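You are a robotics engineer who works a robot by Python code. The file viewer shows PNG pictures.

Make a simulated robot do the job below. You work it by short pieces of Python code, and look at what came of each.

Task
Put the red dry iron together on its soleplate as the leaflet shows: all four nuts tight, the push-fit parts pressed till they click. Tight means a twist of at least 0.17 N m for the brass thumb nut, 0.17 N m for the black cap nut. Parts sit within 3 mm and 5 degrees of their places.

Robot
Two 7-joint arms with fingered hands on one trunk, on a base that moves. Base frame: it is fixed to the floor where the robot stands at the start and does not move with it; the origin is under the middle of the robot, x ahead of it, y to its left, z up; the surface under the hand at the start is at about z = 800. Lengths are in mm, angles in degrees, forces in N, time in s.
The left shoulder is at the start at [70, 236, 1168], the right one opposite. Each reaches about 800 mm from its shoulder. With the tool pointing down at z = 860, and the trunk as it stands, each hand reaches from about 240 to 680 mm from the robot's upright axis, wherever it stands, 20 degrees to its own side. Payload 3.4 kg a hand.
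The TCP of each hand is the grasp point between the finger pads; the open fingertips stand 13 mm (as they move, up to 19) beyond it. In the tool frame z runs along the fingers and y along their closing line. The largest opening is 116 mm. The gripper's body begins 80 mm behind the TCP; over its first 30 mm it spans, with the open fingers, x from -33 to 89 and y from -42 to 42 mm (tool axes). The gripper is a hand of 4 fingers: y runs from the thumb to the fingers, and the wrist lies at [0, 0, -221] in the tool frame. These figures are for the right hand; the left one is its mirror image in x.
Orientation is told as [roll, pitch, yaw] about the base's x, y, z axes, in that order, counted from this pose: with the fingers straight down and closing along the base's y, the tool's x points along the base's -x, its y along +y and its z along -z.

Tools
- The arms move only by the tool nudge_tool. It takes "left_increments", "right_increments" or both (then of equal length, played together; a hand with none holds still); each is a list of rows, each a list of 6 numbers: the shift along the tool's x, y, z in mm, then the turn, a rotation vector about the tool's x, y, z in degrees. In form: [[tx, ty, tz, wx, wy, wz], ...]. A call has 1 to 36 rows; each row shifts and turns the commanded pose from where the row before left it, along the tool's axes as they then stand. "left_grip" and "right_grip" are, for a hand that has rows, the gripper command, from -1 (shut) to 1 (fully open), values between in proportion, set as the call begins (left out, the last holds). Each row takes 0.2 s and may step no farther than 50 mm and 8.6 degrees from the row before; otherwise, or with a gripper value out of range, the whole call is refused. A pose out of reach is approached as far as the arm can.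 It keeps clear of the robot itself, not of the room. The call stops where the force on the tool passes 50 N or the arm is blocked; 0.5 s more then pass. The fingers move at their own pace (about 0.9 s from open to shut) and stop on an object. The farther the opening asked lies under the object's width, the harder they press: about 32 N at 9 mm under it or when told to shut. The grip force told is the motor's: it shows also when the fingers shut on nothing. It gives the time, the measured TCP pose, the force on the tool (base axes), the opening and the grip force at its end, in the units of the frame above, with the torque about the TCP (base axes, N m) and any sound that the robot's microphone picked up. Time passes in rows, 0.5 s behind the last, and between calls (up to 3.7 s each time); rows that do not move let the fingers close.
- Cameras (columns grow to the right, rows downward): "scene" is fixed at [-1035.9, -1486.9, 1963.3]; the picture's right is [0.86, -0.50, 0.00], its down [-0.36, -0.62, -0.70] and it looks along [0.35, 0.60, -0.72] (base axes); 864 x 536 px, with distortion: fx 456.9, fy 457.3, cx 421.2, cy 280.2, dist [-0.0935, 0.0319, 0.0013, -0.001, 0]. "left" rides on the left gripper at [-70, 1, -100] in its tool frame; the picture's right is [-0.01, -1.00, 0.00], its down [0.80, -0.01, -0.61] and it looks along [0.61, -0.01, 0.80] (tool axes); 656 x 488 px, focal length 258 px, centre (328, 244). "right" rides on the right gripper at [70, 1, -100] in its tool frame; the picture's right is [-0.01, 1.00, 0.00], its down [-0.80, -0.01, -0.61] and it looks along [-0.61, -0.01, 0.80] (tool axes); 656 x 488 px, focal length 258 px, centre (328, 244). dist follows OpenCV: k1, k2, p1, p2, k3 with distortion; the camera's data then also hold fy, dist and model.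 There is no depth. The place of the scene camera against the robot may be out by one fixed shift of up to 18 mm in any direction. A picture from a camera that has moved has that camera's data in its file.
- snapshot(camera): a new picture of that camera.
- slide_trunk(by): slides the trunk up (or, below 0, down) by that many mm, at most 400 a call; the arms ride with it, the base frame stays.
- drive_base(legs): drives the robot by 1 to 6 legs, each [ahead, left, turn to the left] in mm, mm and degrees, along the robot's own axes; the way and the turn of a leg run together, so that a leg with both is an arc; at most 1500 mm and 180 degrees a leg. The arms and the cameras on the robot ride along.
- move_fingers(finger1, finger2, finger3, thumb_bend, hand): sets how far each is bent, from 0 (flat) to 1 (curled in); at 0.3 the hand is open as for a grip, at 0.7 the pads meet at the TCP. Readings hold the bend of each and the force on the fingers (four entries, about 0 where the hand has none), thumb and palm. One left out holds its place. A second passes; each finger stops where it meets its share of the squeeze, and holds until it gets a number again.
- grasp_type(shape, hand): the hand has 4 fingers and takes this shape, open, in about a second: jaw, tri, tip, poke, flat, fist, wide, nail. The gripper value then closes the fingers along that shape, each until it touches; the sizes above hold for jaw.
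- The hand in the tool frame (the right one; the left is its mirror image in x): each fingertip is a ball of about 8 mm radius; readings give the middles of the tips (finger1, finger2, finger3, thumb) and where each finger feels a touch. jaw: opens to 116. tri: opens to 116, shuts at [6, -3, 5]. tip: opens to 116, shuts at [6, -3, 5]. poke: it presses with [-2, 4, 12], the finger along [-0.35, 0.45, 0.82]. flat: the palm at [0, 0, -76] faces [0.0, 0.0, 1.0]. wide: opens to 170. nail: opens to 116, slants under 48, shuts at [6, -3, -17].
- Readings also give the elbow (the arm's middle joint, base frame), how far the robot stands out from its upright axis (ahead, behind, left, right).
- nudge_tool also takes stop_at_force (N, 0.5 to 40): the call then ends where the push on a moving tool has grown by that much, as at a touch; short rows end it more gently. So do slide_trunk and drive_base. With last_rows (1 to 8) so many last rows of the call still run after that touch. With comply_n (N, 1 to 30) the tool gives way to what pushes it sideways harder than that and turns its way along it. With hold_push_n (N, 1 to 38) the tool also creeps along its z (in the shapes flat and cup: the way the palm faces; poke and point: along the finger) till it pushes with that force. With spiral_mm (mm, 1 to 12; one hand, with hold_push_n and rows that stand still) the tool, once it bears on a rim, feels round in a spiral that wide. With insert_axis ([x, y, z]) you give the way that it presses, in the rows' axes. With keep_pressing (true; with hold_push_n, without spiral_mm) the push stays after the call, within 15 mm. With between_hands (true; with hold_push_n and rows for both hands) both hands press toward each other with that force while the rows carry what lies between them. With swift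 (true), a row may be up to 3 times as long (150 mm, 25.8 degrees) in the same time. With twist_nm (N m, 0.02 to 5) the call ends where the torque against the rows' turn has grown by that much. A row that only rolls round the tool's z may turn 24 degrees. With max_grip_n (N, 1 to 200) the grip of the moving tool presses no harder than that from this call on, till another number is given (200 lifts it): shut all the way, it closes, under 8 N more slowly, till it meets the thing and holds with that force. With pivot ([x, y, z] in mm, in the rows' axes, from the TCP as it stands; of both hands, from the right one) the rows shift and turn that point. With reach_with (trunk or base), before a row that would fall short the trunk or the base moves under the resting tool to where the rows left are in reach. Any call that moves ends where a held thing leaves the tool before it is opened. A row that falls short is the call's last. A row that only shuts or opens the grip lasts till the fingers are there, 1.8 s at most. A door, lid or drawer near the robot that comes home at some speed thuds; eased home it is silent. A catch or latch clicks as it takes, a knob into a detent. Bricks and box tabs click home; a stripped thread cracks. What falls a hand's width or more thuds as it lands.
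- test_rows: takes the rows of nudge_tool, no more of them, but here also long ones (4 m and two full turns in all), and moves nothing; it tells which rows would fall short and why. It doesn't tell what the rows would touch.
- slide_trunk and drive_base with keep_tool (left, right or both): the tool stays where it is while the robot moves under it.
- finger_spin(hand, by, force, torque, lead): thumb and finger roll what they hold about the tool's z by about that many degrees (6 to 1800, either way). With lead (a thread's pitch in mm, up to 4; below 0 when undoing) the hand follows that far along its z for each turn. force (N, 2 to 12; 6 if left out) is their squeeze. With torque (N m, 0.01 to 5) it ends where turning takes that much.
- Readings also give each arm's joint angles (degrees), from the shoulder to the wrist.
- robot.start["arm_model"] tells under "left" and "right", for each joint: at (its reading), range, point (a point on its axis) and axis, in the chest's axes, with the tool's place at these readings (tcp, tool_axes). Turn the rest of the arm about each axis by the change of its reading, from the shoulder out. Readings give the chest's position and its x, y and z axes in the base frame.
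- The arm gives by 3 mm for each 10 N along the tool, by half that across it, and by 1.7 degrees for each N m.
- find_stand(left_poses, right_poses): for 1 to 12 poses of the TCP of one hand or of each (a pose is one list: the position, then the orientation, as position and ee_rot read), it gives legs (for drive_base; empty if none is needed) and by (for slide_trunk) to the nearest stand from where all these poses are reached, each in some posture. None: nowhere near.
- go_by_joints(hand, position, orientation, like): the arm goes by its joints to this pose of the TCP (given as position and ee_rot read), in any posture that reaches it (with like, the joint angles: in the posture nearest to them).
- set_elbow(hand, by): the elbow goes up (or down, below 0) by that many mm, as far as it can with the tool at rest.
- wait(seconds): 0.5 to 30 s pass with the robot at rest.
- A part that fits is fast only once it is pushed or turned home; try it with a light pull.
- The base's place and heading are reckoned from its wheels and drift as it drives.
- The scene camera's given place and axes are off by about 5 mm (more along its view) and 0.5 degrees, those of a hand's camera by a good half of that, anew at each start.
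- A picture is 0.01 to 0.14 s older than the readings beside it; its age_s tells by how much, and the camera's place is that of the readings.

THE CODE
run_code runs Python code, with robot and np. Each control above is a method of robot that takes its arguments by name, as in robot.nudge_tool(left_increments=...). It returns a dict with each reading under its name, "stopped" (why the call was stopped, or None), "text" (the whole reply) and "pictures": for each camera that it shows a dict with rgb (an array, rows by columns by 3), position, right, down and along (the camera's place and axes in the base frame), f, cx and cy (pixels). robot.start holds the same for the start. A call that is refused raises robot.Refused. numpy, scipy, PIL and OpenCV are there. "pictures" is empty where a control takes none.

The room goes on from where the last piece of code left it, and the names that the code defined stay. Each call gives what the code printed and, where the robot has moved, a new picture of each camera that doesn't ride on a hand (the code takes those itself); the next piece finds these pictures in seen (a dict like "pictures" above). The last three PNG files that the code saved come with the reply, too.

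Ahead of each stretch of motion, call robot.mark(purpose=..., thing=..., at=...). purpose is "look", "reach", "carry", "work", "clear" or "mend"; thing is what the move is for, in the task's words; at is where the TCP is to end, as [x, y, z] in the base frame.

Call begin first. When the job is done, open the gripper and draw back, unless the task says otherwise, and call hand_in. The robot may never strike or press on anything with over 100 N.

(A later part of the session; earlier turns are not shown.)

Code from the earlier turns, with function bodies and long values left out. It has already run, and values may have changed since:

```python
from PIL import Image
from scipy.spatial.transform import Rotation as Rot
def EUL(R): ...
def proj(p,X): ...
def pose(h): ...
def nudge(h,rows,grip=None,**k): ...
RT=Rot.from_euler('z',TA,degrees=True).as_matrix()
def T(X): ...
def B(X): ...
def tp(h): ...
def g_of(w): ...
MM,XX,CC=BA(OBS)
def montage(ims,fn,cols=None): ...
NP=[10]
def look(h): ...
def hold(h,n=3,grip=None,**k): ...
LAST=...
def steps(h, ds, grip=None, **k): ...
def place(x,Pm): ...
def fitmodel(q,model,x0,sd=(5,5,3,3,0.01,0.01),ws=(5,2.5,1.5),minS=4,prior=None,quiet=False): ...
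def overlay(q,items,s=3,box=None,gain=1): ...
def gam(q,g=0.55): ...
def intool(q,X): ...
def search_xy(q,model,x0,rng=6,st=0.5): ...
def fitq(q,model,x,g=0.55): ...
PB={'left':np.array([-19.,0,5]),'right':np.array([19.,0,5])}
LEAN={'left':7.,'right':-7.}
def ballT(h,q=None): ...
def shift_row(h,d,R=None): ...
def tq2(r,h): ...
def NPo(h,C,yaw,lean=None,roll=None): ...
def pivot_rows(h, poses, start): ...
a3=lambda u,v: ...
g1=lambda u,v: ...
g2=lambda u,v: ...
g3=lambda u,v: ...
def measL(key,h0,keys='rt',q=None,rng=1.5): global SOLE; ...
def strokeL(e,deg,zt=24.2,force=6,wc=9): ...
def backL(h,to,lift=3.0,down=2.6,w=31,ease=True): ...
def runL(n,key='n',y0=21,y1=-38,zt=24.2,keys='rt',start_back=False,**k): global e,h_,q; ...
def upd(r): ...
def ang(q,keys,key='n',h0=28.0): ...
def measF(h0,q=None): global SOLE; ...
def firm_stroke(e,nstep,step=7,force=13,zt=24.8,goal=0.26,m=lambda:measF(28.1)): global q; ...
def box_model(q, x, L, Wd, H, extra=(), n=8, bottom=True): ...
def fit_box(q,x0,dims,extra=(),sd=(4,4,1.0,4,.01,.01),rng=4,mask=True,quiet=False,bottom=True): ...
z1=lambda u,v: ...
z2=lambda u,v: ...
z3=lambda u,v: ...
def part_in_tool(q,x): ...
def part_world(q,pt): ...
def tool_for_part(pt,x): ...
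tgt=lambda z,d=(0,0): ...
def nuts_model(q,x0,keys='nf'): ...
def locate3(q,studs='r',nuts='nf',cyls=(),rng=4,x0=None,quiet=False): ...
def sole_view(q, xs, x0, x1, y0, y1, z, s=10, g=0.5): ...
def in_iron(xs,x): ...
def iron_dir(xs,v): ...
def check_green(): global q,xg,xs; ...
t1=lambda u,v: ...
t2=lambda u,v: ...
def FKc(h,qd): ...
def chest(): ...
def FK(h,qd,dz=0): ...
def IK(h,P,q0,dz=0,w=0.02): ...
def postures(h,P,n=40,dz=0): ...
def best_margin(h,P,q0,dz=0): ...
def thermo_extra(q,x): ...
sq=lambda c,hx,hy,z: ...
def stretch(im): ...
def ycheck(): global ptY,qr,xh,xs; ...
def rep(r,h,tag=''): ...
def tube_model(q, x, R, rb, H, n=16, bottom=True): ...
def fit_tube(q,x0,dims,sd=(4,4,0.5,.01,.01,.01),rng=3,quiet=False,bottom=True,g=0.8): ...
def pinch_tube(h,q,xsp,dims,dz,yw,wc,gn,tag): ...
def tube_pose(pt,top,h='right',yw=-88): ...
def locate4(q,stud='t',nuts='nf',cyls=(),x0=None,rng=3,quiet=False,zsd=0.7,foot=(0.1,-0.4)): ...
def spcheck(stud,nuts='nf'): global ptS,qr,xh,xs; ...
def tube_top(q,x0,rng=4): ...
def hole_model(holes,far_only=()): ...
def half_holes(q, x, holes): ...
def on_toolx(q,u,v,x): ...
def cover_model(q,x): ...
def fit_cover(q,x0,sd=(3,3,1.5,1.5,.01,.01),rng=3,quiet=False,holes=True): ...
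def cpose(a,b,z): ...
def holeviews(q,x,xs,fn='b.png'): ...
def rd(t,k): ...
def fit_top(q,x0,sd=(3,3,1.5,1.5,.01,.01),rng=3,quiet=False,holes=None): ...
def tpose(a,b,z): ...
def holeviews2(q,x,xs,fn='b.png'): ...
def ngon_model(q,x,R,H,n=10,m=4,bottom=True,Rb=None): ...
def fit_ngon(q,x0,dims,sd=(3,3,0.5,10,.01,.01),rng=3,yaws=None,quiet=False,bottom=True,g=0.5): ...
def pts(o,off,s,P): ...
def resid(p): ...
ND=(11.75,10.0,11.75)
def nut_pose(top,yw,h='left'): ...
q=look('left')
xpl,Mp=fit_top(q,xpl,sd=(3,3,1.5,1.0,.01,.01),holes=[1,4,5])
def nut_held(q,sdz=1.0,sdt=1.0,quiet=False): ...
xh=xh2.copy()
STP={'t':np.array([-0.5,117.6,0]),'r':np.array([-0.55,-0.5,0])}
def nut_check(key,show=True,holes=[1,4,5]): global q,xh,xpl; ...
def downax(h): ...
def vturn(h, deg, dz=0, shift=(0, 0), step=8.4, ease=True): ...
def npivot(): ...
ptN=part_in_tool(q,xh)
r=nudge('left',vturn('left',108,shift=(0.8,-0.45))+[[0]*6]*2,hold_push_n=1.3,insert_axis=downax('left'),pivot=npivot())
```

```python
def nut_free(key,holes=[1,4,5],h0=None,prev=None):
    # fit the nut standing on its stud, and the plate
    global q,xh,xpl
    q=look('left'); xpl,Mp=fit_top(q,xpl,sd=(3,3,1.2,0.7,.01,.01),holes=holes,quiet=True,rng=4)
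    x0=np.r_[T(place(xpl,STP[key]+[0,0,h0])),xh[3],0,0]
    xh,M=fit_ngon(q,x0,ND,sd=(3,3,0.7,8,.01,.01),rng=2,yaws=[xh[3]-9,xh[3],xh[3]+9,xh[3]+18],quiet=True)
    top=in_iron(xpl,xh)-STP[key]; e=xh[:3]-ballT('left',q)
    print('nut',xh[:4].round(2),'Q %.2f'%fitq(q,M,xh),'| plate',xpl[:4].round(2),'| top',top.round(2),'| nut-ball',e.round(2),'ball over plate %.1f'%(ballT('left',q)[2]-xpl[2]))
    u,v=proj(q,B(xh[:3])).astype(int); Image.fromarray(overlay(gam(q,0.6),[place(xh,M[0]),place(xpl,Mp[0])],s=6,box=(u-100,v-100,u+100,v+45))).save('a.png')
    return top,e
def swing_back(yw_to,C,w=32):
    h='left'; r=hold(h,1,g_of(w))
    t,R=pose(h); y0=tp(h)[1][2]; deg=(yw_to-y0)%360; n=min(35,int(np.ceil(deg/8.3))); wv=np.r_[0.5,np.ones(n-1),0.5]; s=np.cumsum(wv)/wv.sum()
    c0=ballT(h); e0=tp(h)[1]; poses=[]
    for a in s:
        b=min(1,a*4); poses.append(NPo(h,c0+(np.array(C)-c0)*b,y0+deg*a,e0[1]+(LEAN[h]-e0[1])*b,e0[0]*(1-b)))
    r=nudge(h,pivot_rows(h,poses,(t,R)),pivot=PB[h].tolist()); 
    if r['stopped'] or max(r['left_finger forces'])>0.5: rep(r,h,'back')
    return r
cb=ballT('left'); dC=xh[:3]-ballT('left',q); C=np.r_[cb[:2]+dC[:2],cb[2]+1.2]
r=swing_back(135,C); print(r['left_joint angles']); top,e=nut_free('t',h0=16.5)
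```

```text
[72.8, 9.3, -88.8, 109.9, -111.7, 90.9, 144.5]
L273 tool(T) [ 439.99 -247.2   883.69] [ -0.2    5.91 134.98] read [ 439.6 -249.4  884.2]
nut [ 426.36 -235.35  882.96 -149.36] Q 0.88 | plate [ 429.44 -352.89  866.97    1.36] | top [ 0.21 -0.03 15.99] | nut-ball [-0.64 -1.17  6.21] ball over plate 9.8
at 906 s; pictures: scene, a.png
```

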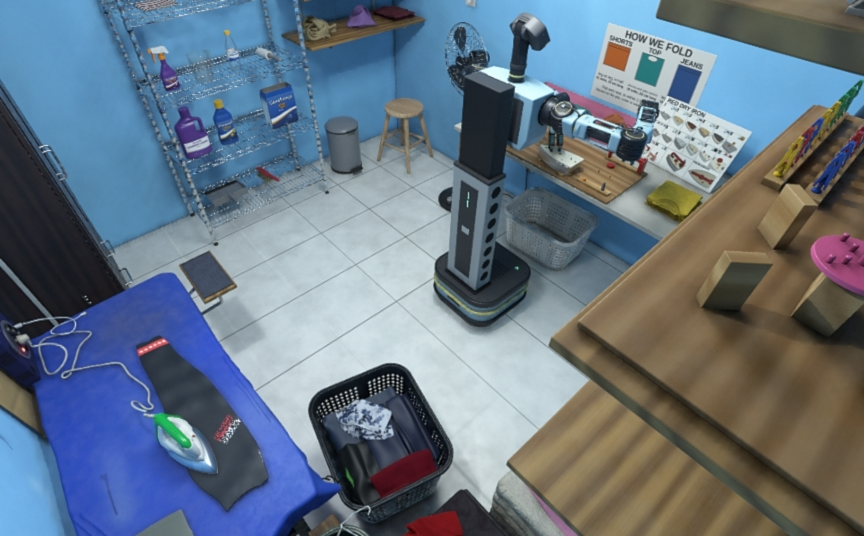

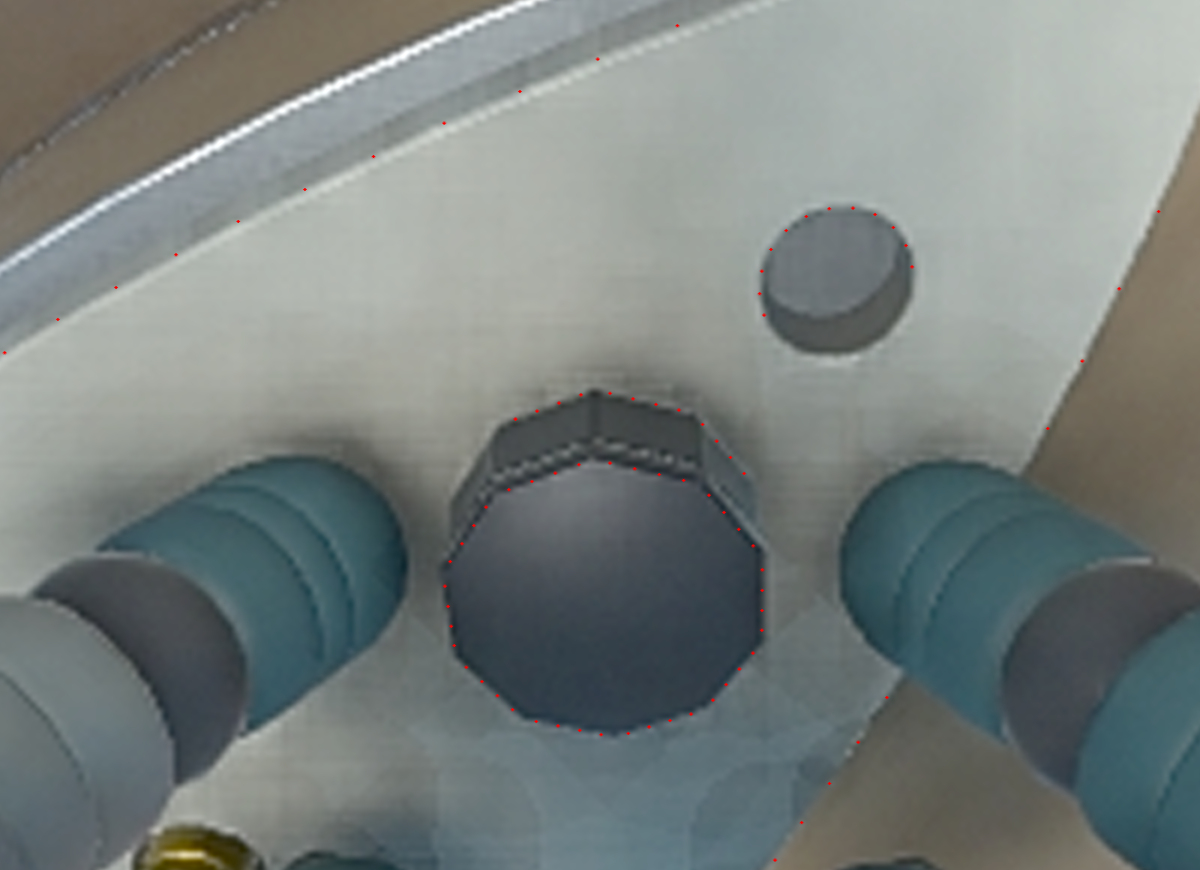

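```python
def stroke(e,deg=290,dz=-1.1,under=4.8,force=6,twist=0.16,wc=8):
    global ptN
    h='left'; d=np.r_[0.85*e[:2],e[2]-under]; d[2]=max(d[2],9.4-(ballT(h,q)[2]-xpl[2]))
    r=nudge(h,[shift_row(h,d)]+[[0.]*6]*3,g_of(wc),max_grip_n=force); rep(r,h,'pinch')
    r=nudge(h,vturn(h,deg,dz),pivot=(PB[h]*[0.97,1,0.85]).tolist(),twist_nm=twist); rep(r,h,'turn'); print('   ',r['stopped'],r['left_fingertips'])
    return r
def nut_pinched(key,turned,h0):
    global ptN
    x0=np.r_[T(place(xpl,STP[key]+[0,0,h0])),xh[3]-turned,0,0]
    qq=look('left'); ptN=part_in_tool(qq,x0); NP[0]-=1
    return nut_check(key)
y0=tp('left')[1][2]; r=stroke(e); turned=(y0-tp('left')[1][2])%360
top,bot=nut_pinched('t',turned-8,15)
```

```text
pinch yaw 135 stop  | F [ 0.3  1.4 -0.2] mean [0.45 0.83 0.18] tq -0.008 w 18.7 ff [4.8, 0.1, 0.0, 0.0, 5.6, 0.0] touch [[-19.4, 12.4, 3.0], None, None, [-18.4, -12.2, 3.8]] []
turn yaw -155 stop  | F [ 0.2  1.4 -0.5] mean None tq 0.021 w 18.6 ff [5.3, 0.0, 0.1, 0.0, 5.9, 0.0] touch [[-20.0, 10.9, 3.9], None, None, [-18.0, -12.9, 3.8]] []
    None [[-19.5, 16.9, 5.1], [18.8, 8.3, 1.7], [18.8, -7.2, 0.1], [-18.6, -17.8, 4.3]]
L274 tool(T) [ 442.88 -227.42  886.04] [  -0.5     6.16 -155.19] read [ 443.1 -230.2  887. ]
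L274 tool(T) [ 442.88 -227.44  886.04] [  -0.5     6.16 -155.2 ] read [ 443.1 -230.2  887. ]
nut [ 426.67 -234.06  882.3   -79.95    0.18    0.51] Q 0.77 in tool [-17.79  -0.77   1.86] | plate [ 428.41 -351.66  866.96    0.71] | top [ 0.23  0.01 15.34] bottom [0.14 0.04 5.34]
at 915 s; pictures: scene, a.png
```

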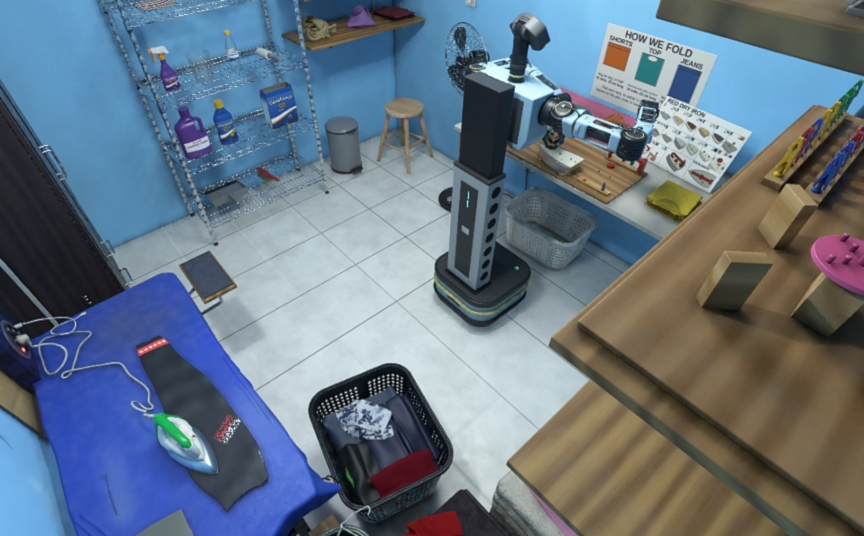

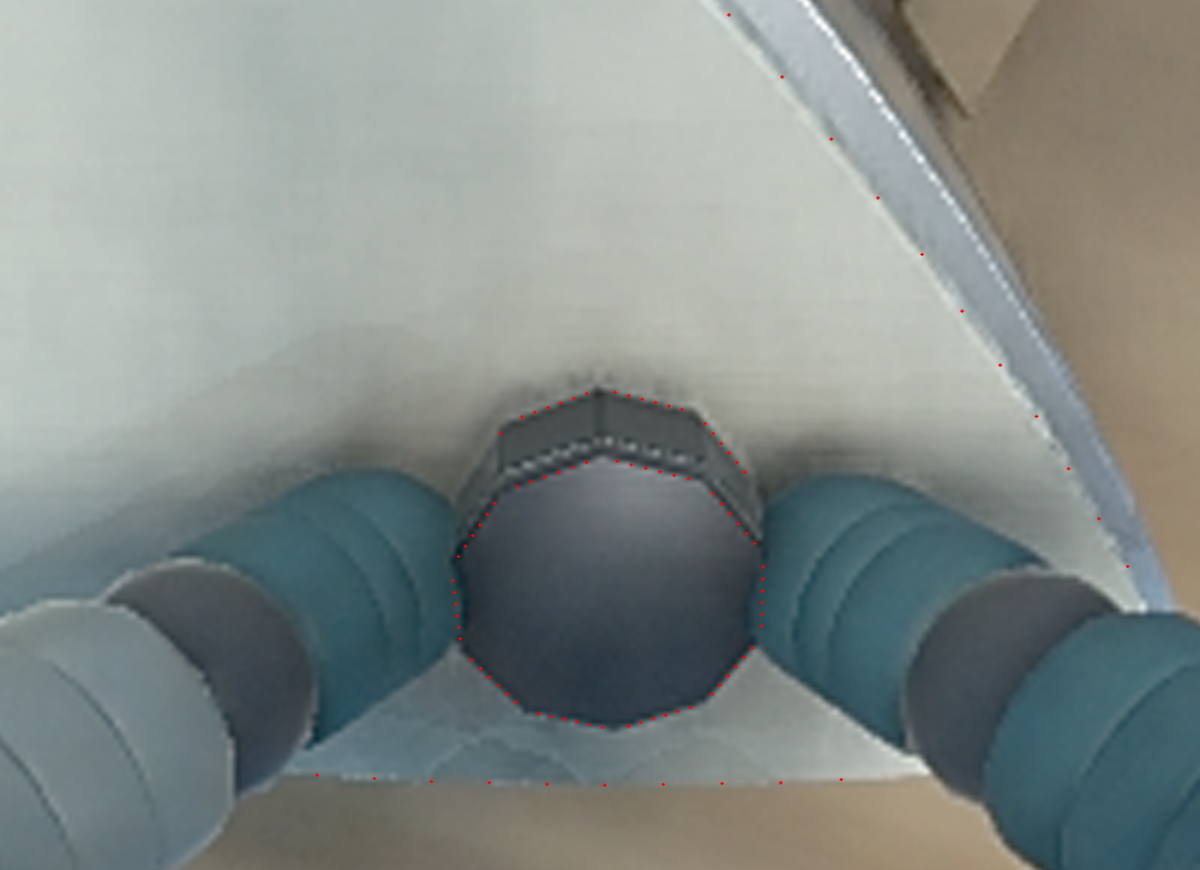

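```python
def cycle(key,h0,dz=-0.9,lo=118):
    global top,e
    cb=ballT('left'); dC=xh[:3]-ballT('left',q); C=np.r_[cb[:2]+dC[:2],cb[2]+0.0]
    y0=tp('left')[1][2]; yw=lo+(xh[3]-3-lo)%36
    if (yw-y0)%360>296: yw-=36
    swing_back(yw,C); top,e=nut_free(key,h0=h0)
    if np.abs(e[:2]).max()>3 or abs(top[2]-h0)>1.8: print('check'); return None
    y0=tp('left')[1][2]; r=stroke(e,deg=min(290,(y0+158)),dz=dz); turned=(y0-tp('left')[1][2])%360; a0=xh[3]
    top,bot=nut_pinched(key,turned,top[2]-turned/360); print('hand turned %.1f, nut lags %.1f (mod 36)'%(turned,(xh[3]-(a0-turned)+12)%36-12))
    return r
r=cycle('t',15.3)
```

```text
L275 tool(T) [ 439.65 -249.98  885.91] [  0.14   5.72 132.95] read [ 440.7 -251.1  885.1]
nut [ 426.39 -235.91  883.33  -80.28] Q 0.88 | plate [ 429.14 -353.45  867.59    1.11] | top [ 0.01 -0.03 15.74] | nut-ball [-0.71  0.61  4.28] ball over plate 11.5
pinch yaw 133 stop  | F [ 1. -1.  0.] mean [ 1.   -0.66  0.38] tq 0.012 w 19.2 ff [5.5, 0.1, 0.1, 0.0, 5.2, 0.0] touch [[-19.6, 11.2, 3.2], None, None, [-19.3, -11.3, 1.8]] []
turn yaw -157 stop  | F [-0.3  0.6  0. ] mean None tq 0.012 w 19.6 ff [2.4, 0.1, 0.0, 0.0, 3.3, 0.0] touch [[-18.8, 11.2, 2.9], None, None, [-18.3, -12.6, 4.2]] []
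    None [[-19.2, 17.7, 4.0], [18.8, 13.8, 2.8], [19.1, -13.5, 3.1], [-19.4, -18.5, 5.0]]
L276 tool(T) [ 444.07 -230.02  885.23] [   0.29    6.02 -156.99] read [ 443.5 -231.2  885.3]
L276 tool(T) [ 444.06 -230.03  885.23] [   0.29    6.02 -156.99] read [ 443.5 -231.2  885.3]
nut [ 427.33 -236.13  882.25    0.76    1.7     0.6 ] Q 0.79 in tool [-18.    -0.93   1.09] | plate [ 428.8  -354.01  867.75    0.54] | top [ 0.14  0.29 14.5 ] bottom [0.04 0.59 4.51]
hand turned 289.9, nut lags 10.9 (mod 36)
at 934 s; pictures: scene, a.png
```

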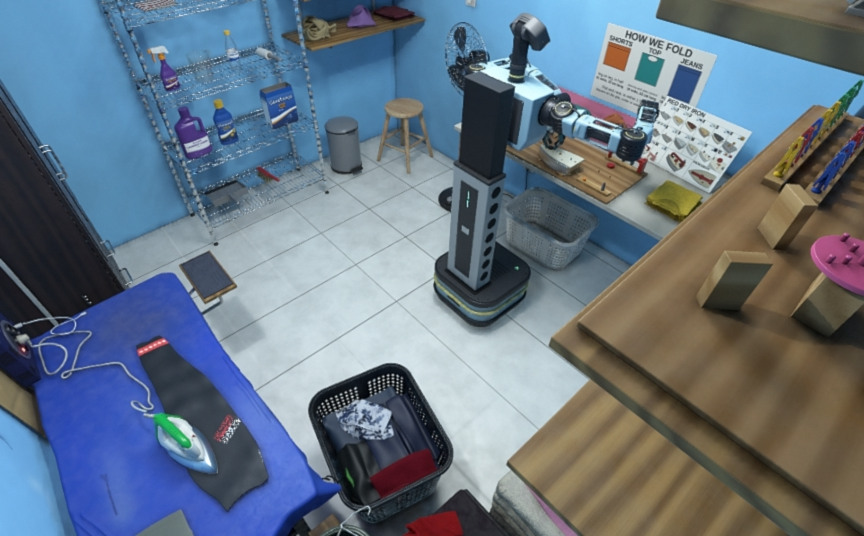

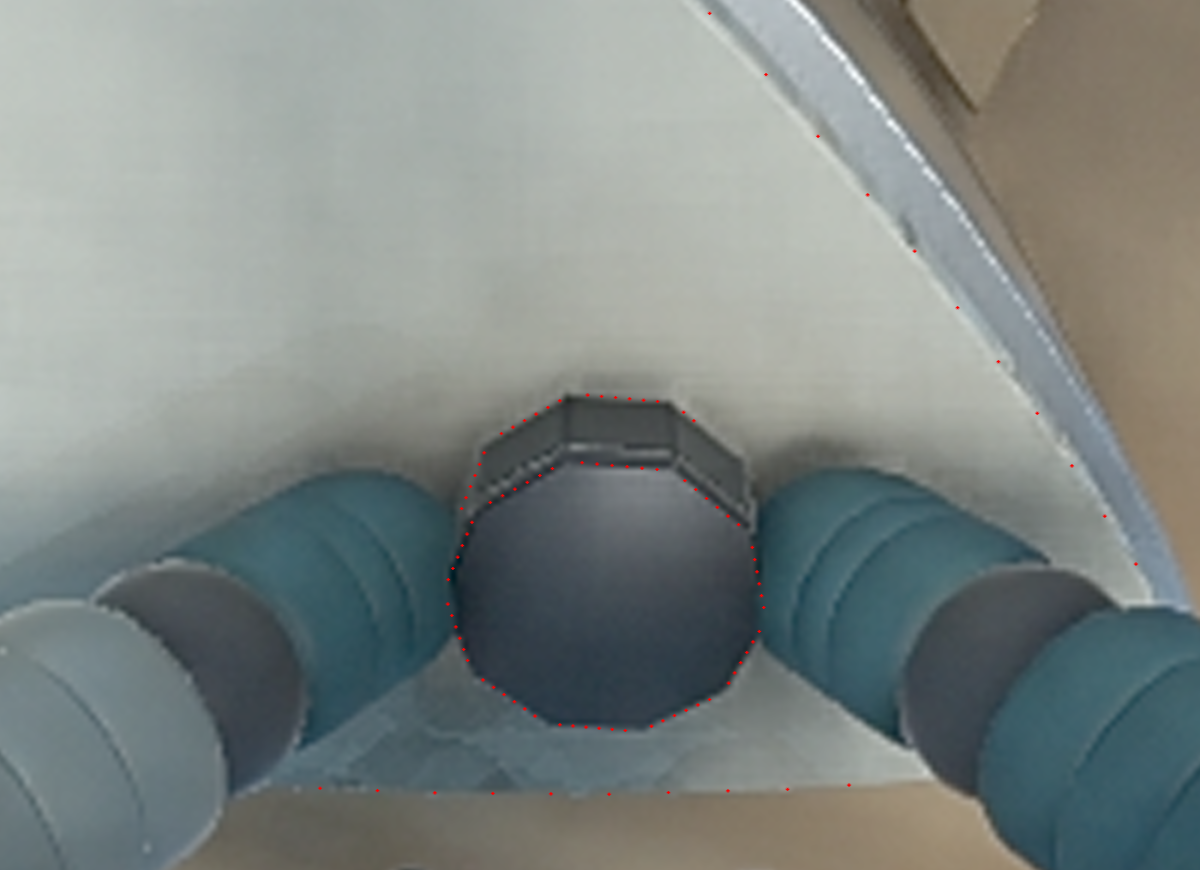

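```python
r=cycle('t',14.6)
```

```text
back yaw 106 stop  | F [ 0.6 -0.8  1.8] mean None tq -0.014 w 32.2 ff [0.1, 0.1, 0.0, 0.1, 1.4, 0.0] touch [None, None, None, [-22.5, -26.2, 13.4]] []
L277 tool(T) [ 432.97 -254.44  884.17] [ -0.18   6.33 105.73] read [ 432.3 -254.2  883.4]
nut [ 427.36 -236.35  882.43    1.73] Q 0.84 | plate [ 430.29 -354.7   867.55    1.35] | top [ 0.36  0.79 14.89] | nut-ball [-0.65  0.43  5.33] ball over plate 9.6
pinch yaw 106 stop  | F [ 0.6 -1.3  0.3] mean [ 0.62 -0.79  0.93] tq 0.014 w 16.9 ff [6.4, 0.1, 0.0, 0.0, 6.8, 0.0] touch [[-20.3, 12.8, 4.8], None, None, [-17.8, -12.5, 6.5]] []
turn yaw -158 stop  | F [-0.6  0.7  0.7] mean None tq 0.046 w 17.7 ff [2.3, 0.0, 0.1, 0.0, 7.2, 0.0] touch [[-17.7, 11.6, 2.7], None, None, [-21.1, -15.1, 7.5]] []
    None [[-19.1, 16.8, 4.5], [19.3, 11.7, 2.6], [19.4, -12.8, 3.4], [-19.8, -18.0, 4.8]]
L278 tool(T) [ 443.05 -229.15  883.88] [  -0.29    6.47 -157.88] read [ 442.9 -231.7  884.5]
L278 tool(T) [ 443.05 -229.16  883.88] [  -0.29    6.47 -157.88] read [ 442.9 -231.7  884.5]
nut [ 427.04 -235.3   881.42   89.32    1.08    0.29] Q 0.76 in tool [-17.32  -0.34   0.51] | plate [ 428.33 -354.84  867.56    0.43] | top [ 0.09  1.94 13.86] bottom [0.05 2.13 3.86]
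hand turned 263.6, nut lags -8.8 (mod 36)
at 951 s; pictures: scene, a.png
```

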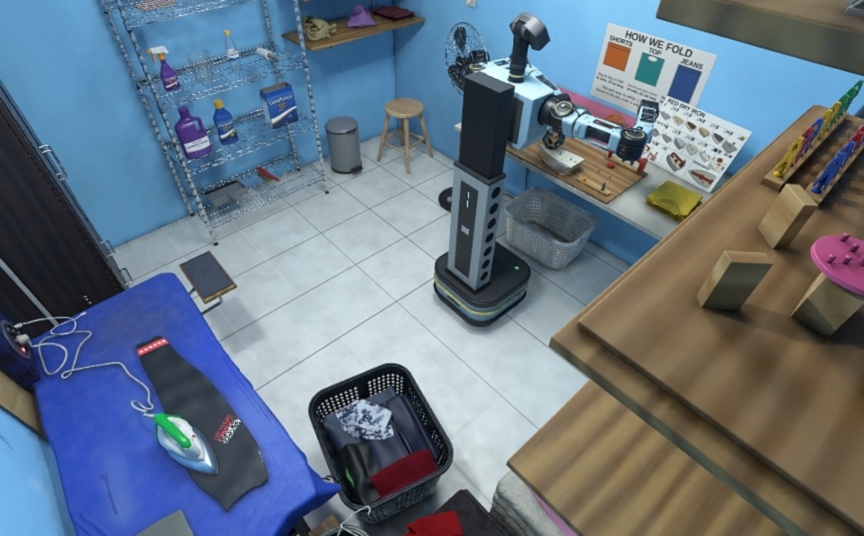

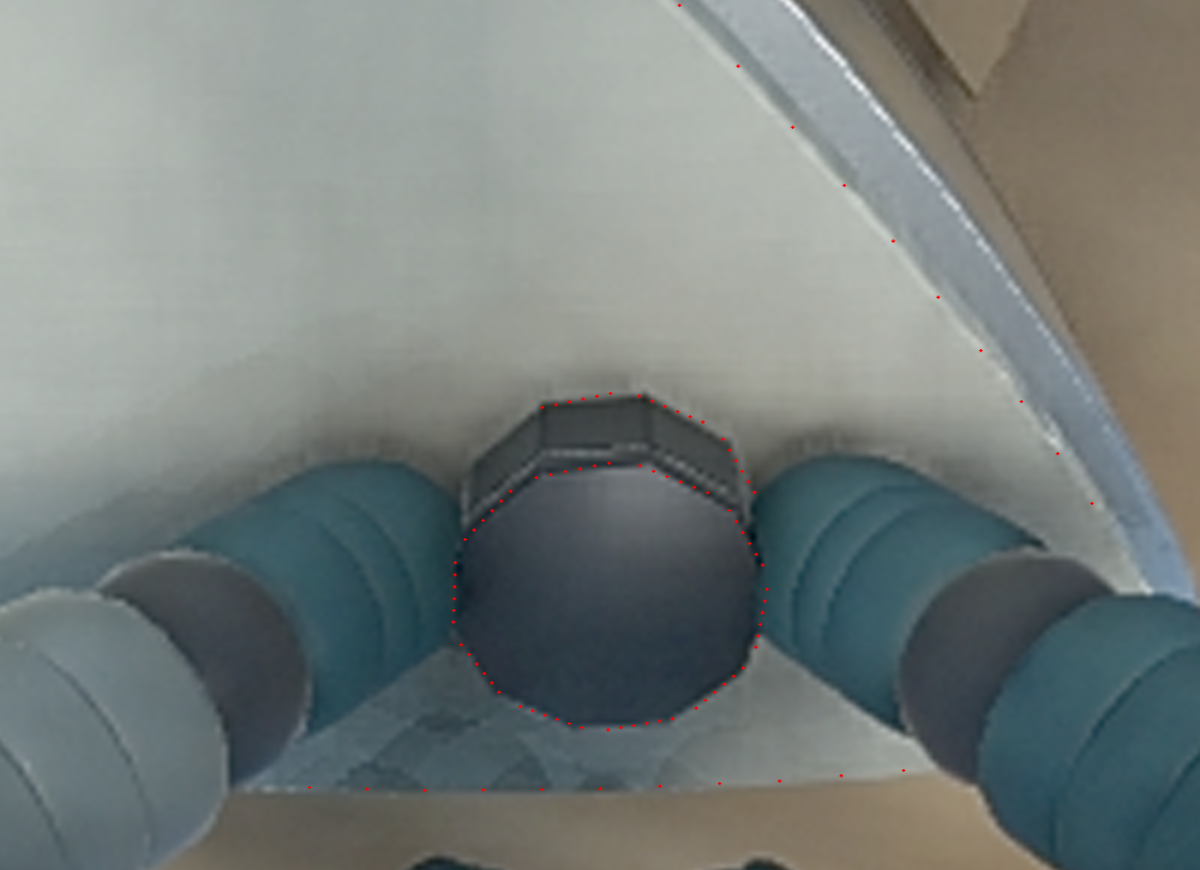

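```python
def stroke(e,deg=290,dz=-0.3,under=4.5,force=6,twist=0.16,wc=8,zmin=10.5):
    h='left'; d=np.r_[0.85*e[:2],e[2]-under]; d[2]=max(d[2],zmin-(ballT(h,q)[2]-xpl[2]))
    r=nudge(h,[shift_row(h,d)]+[[0.]*6]*3,g_of(wc),max_grip_n=force); rep(r,h,'pinch')
    r=nudge(h,vturn(h,deg,dz),pivot=(PB[h]*[0.97,1,0.85]).tolist(),twist_nm=twist); rep(r,h,'turn'); print('   ',r['stopped'],r['left_fingertips'])
    return r
def cycle(key,h0,dz=-0.3,lo=116,up=1.2,**k):
    global top,e
    cb=ballT('left'); dC=xh[:3]-ballT('left',q); C=np.r_[cb[:2]+dC[:2],cb[2]+up]
    y0=tp('left')[1][2]; yw=lo+(xh[3]-1-lo)%36
    if (yw-y0)%360>297: yw-=36
    swing_back(yw,C); top,e=nut_free(key,h0=h0)
    if np.abs(e[:2]).max()>3 or abs(top[2]-h0)>1.8: print('check'); return None
    y0=tp('left')[1][2]; r=stroke(e,deg=min(290,(y0+158)),dz=dz,**k); turned=(y0-tp('left')[1][2])%360; a0=xh[3]
    top,bot=nut_pinched(key,turned,top[2]-turned/360); print('hand turned %.1f, nut lags %.1f (mod 36)'%(turned,(xh[3]-(a0-turned)+8)%36-8))
    return r
r=cycle('t',14.0)
```

```text
L279 tool(T) [ 437.97 -251.61  885.12] [  0.08   5.78 123.86] read [ 437.9 -252.6  885.7]
nut [ 426.49 -236.43  881.73  117.89] Q 0.90 | plate [ 428.98 -354.97  867.      0.81] | top [-0.31  0.97 14.74] | nut-ball [-1.22 -0.09  3.5 ] ball over plate 11.2
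pinch yaw 124 stop  | F [ 0.2 -1.6  0.2] mean [ 0.32 -0.46  0.23] tq -0.022 w 18.1 ff [5.7, 0.0, 0.0, 0.0, 5.8, 0.1] touch [[-17.8, 11.5, 5.1], None, None, [-19.7, -12.4, 3.6]] []
turn yaw -158 stop  | F [0.4 1.  0.2] mean None tq 0.044 w 17.1 ff [6.0, 0.1, 0.0, 0.1, 5.9, 0.0] touch [[-18.4, 12.5, 4.9], None, None, [-20.0, -11.8, 4.3]] []
    None [[-18.6, 17.5, 5.0], [19.1, 7.9, 2.2], [19.3, -8.5, 1.6], [-18.9, -17.5, 4.1]]
L280 tool(T) [ 442.16 -229.23  884.75] [  -0.03    6.02 -158.  ] read [ 442.8 -230.5  884.2]
L280 tool(T) [ 442.17 -229.24  884.74] [  -0.02    6.02 -158.  ] read [ 442.8 -230.5  884.2]
nut [ 425.81 -236.28  881.83 -151.16    1.56    0.74] Q 0.78 in tool [-18.01   0.4    1.03] | plate [ 427.89 -354.18  867.93    0.55] | top [-0.45  0.32 13.9 ] bottom [-0.57  0.59  3.91]
hand turned 281.9, nut lags 12.9 (mod 36)
at 968 s; pictures: scene, a.png
```

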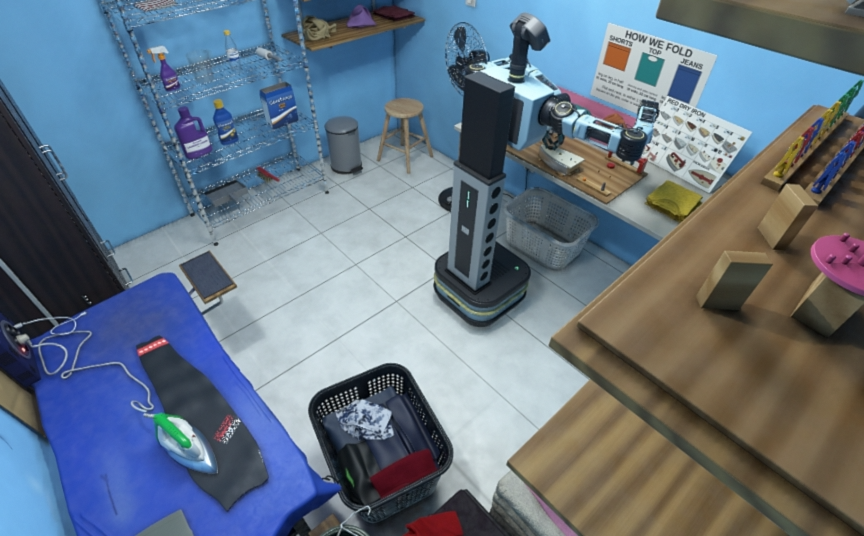

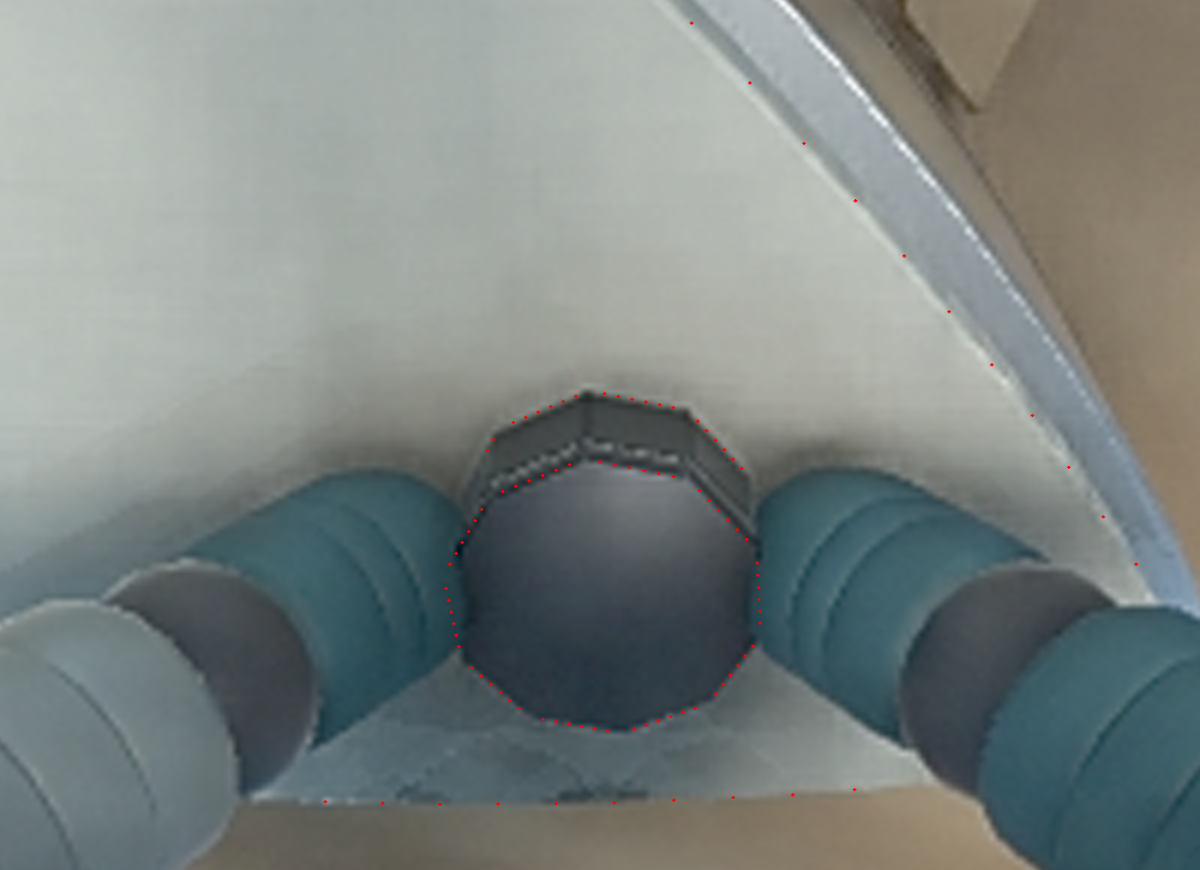

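```python
import inspect
print(LAST['text'][-1500:])
print(sorted(CC.keys(),key=lambda s:int(s[1:]))[-16:])
print(xh,xpl,STP,tp('left'))
ims=[]
for n in sorted(CC.keys(),key=lambda s:int(s[1:]))[-8:]:
    qq=CC[n]; u,v=proj(qq,B(xh[:3])).astype(int)
    im=Image.fromarray(gam(qq,0.6)['rgb'][v-45:v+35,u-50:u+50]).resize((450,360),Image.BICUBIC); ims.append(np.array(im))
Image.fromarray(np.vstack([np.hstack(ims[:4]),np.hstack(ims[4:])])).save('b.png')
```

```text
clock: 968.2
left_position: [475.6, -151.8, 884.2]
left_ee_rot: [0.1, 5.9, -148.2]
left_force: [0.2, 1.0, 0.2]
left_torque: [0.0, -0.05, 0.03]
left_grip_width: 17.1
left_finger_force: 6.3
left_shape: jaw
left_bend: [0.64, 0.71, 0.71, 0.63]
left_finger forces: [6.0, 0.1, 0.0, 0.1, 5.9, 0.0]
left_fingertips: [[-18.6, 17.5, 5.0], [19.1, 7.9, 2.2], [19.3, -8.5, 1.6], [-18.9, -17.5, 4.1]]
left_touch: [[-18.4, 12.5, 4.9], -, -, [-20.0, -11.8, 4.3]]
left_joint angles: [89.1, 6.8, -101.2, 109.2, -99.8, 83.0, -144.3]
left_elbow: [439.7, 137.9, 1160.5]
right_position: [592.7, -496.7, 960.7]
right_ee_rot: [-0.1, 0.1, -70.6]
right_force: [0.1, -0.6, 0.5]
right_torque: [0.05, 0.0, -0.03]
right_grip_width: 30.6
right_finger_force: 0.0
right_shape: jaw
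right_bend: [0.6, 0.6, 0.6, 0.59]
right_finger forces: [0.0, 0.0, 0.0, 0.0, 0.0, 0.1]
right_fingertips: [[19.6, 22.4, 4.2], [-18.9, 22.8, 4.3], [-18.6, -22.3, 5.6], [19.0, -22.9, 4.2]]
right_joint angles: [113.3, 90.6, -111.0, 115.4, 90.8, -92.0, 15.4]
right_elbow: [323.2, -643.8, 1175.4]
left joints allow a turn about the tool's z of: [20.0, -330.0]
trunk travel left (down, up): [-679.0, 261.0]
robot x, y, heading: [143.5, -161.1, 9.8]
stands out: [450.0, 263.0, 301.0, 573.0]
chest position: [144.9, -161.1, 1172.1]
chest axes: [[0.9851, 0.1717, -0.0025], [-0.1717, 0.9852, 0.0016], [0.0028, -0.0011, 1.0]]
['L265', 'L266', 'L267', 'L268', 'L269', 'L270', 'L271', 'L272', 'L273', 'L274', 'L275', 'L276', 'L277', 'L278', 'L279', 'L280']
[ 425.80935275 -236.28335642  881.8318417  -151.16152838    1.56234286    0.7377425 ] [ 427.89445042 -354.18458908  867.92949765    0.55344598   -0.00096906    0.00243474] {'t': array([ -0.5, 117.6,   0. ]), 'r': array([-0.55, -0.5 ,  0.  ])} (array([ 442.82219455, -230.53655679,  884.2       ]), array([   0.1,    5.9, -158. ]))
at 968 s; pictures: b.png
```

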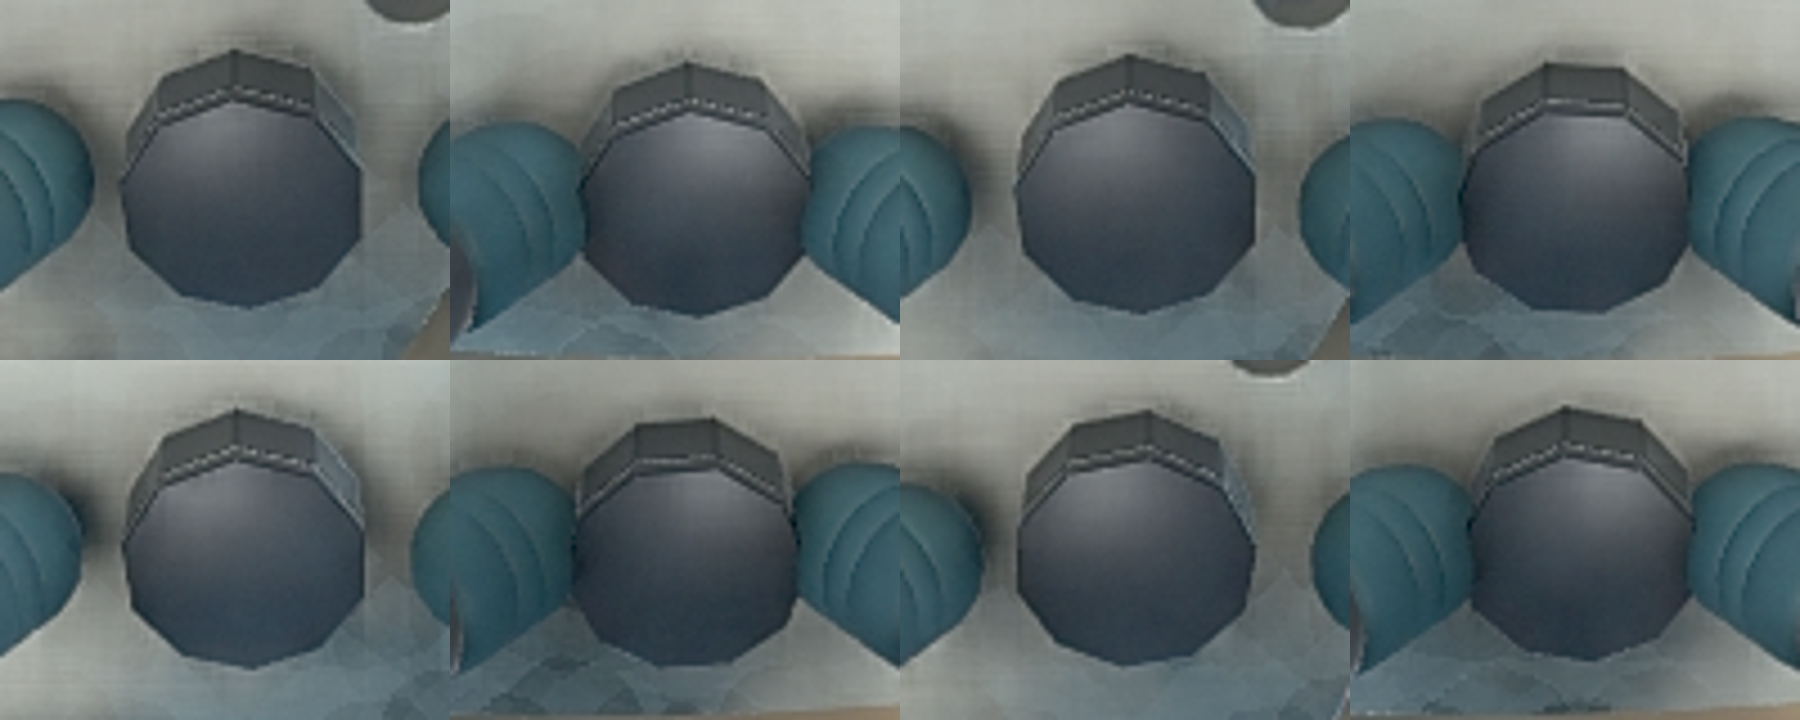

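```python
robot.mark(purpose='work',thing='black cap nut (front)',at=B([425.8,-236.3,880]).tolist())
r=cycle('t',14.0)
```

```text
L281 tool(T) [ 441.41 -249.45  883.92] [ -0.13   6.29 136.05] read [ 441.5 -250.   883.8]
nut [ 426.16 -236.79  880.07 -151.01] Q 0.89 | plate [ 428.33 -355.29  866.4     0.71] | top [-0.2   0.92 13.67] | nut-ball [-2.06 -0.08  3.2 ] ball over plate 10.5
pinch yaw 136 stop  | F [0.1 0.8 0.8] mean [ 0.16 -0.46  0.01] tq 0.022 w 17.2 ff [5.2, 0.0, 0.0, 0.0, 5.1, 0.0] touch [[-21.1, 13.2, 5.4], None, None, [-19.7, -12.2, 3.8]] []
turn yaw -154 stop  | F [-2.3  0.9  0.8] mean None tq 0.093 w 17.2 ff [4.3, 0.1, 0.0, 0.1, 6.9, 0.1] touch [[-18.3, 11.8, 3.8], None, None, [-18.0, -11.9, 4.2]] []
    None [[-19.0, 18.0, 4.1], [19.3, 6.3, 1.5], [18.8, -8.1, 1.5], [-19.3, -17.8, 3.9]]
L282 tool(T) [ 441.77 -228.24  884.96] [  -0.26    6.03 -154.28] read [ 441.3 -229.4  885. ]
L282 tool(T) [ 441.76 -228.24  884.96] [  -0.26    6.03 -154.28] read [ 441.3 -229.4  885. ]
nut [ 426.26 -235.63  880.84  -68.6     0.98    0.64] Q 0.85 in tool [-17.51  -0.06   2.29] | plate [ 426.9  -353.39  866.73   -0.16] | top [-0.47  0.16 14.11] bottom [-0.58  0.33  4.12]
hand turned 290.3, nut lags 12.7 (mod 36)
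at 986 s; pictures: scene, a.png
```

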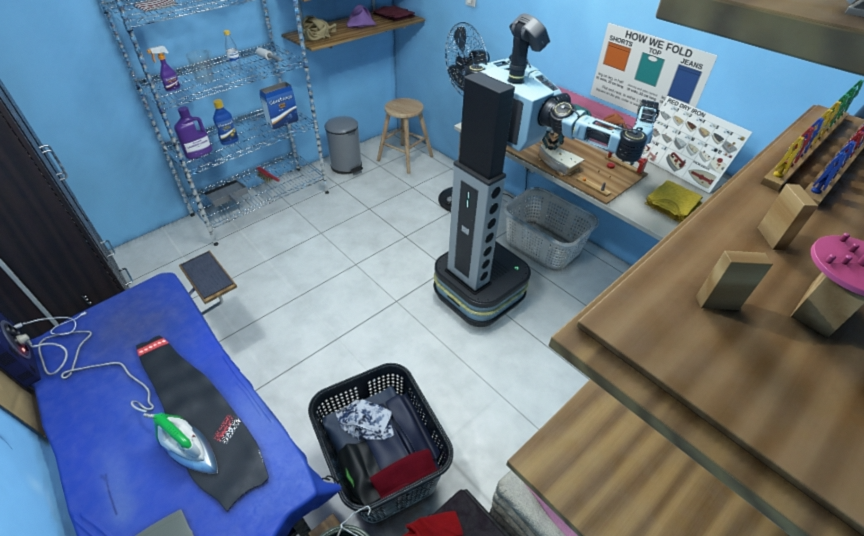

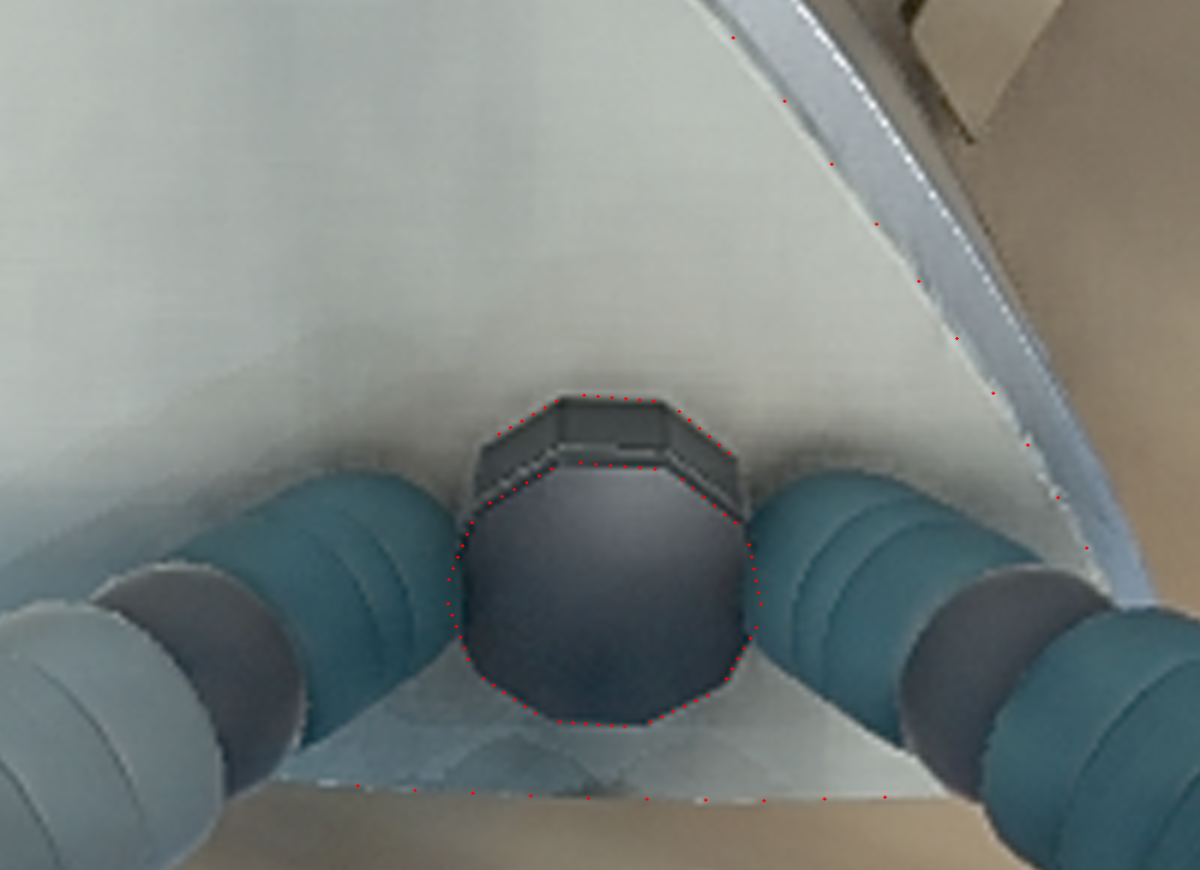

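```python
h='left'
def nut_ang(key='t',h0=13.5,a0=None,holes=[1,4,5]):
    # angle of the pinched nut, from the three facets that face the camera
    global q,xh
    q=look('left'); x0=xh.copy(); x0[4:]=0
    best=None; G=gam(q,0.5); t,R=q['tool']
    for da in (0,-9,-18,-27):
        x1=x0.copy(); x1[3]=x0[3]+da
        M=ngon_model(q,x1,*ND[:2],m=6,Rb=ND[2]); loc=(place(x1,M[0])-t)@R; ok=(np.abs(loc[:,1])<9.5); M=(M[0][ok],M[1][ok])
        x=search_xy(G,M,x1,2,0.4); x=fitmodel(G,M,x,sd=(3,3,0.7,6,.01,.01),ws=(2,1.5,1.2),prior=np.r_[x[:2],x1[2:]],minS=1.5,quiet=True); Q=fitq(q,M,x)
        if best is None or Q>best[0]: best=(Q,x,M)
    Q,xh,M=best
    print('   nut',xh[:4].round(2),'mod36 %.1f Q %.2f'%(xh[3]%36,Q),'in tool',intool(q,B(xh[:3])).round(2),'hand yaw %.1f'%EUL(RT.T@R)[2])
    u,v=proj(q,B(xh[:3])).astype(int); return overlay(gam(q,0.6),[place(xh,M[0])],s=5,box=(u-48,v-45,u+48,v+35))
ims=[nut_ang()]
r=nudge(h,[shift_row(h,[0.7,0.1,-0.8])]+[[0.]*6]*3,g_of(3),max_grip_n=12); rep(r,h,'firm'); ims.append(nut_ang())
for i in range(2):
    r=nudge(h,vturn(h,7,0,step=4,ease=False)+[[0.]*6]*2,pivot=(PB[h]*[0.97,1,0.85]).tolist(),twist_nm=0.25); rep(r,h,'step'); ims.append(nut_ang())
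    if tq2(r,h)>0.26: break
montage(ims,'a.png')
```

```text
L283 tool(T) [ 441.76 -228.25  884.96] [  -0.26    6.03 -154.28] read [ 441.3 -229.4  885. ]
   nut [ 426.64 -235.32  880.15 -102.38] mod36 5.6 Q 0.95 in tool [-17.11  -0.18   3.03] hand yaw -154.3
firm yaw -154 stop  | F [-3.6  1.5  1.1] mean [-3.85  1.04  0.38] tq 0.074 w 16.4 ff [9.6, 0.1, 0.0, 0.0, 13.3, 0.0] touch [[-18.1, 11.3, 3.7], None, None, [-19.0, -12.5, 2.9]] []
L284 tool(T) [ 442.35 -227.15  885.06] [  -0.3     5.96 -154.18] read [ 442.2 -229.5  883.3]
   nut [ 427.33 -234.39  881.23 -101.97] mod36 6.0 Q 0.97 in tool [-16.98  -0.01   2.07] hand yaw -154.2
step yaw -161 stop  | F [-3.9  1.5  1.3] mean [-3.66  1.32  0.64] tq 0.109 w 16.1 ff [9.3, 0.0, 0.0, 0.0, 14.0, 0.0] touch [[-18.3, 11.6, 3.5], None, None, [-18.0, -11.4, 2.8]] []
L285 tool(T) [ 442.63 -229.35  883.28] [  -0.04    5.84 -161.  ] read [ 443.5 -230.7  883.8]
   nut [ 426.87 -234.99  880.1  -137.97] mod36 6.0 Q 0.92 in tool [-16.97   0.2    1.46] hand yaw -161.0
step yaw -168 stop  | F [-1.   1.9 -0.1] mean [-1.33  1.73  0.7 ] tq 0.078 w 16.0 ff [10.5, 0.1, 0.1, 0.0, 13.0, 0.1] touch [[-19.1, 12.1, 3.2], None, None, [-19.7, -11.8, 3.4]] []
L286 tool(T) [ 444.24 -233.14  883.88] [  -0.12    5.69 -168.06] read [ 444.6 -232.6  883.1]
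   nut [ 426.98 -236.98  880.58 -138.5 ] mod36 5.5 Q 0.90 in tool [-17.92   0.18   1.52] hand yaw -168.1
at 989 s; pictures: scene, a.png
```

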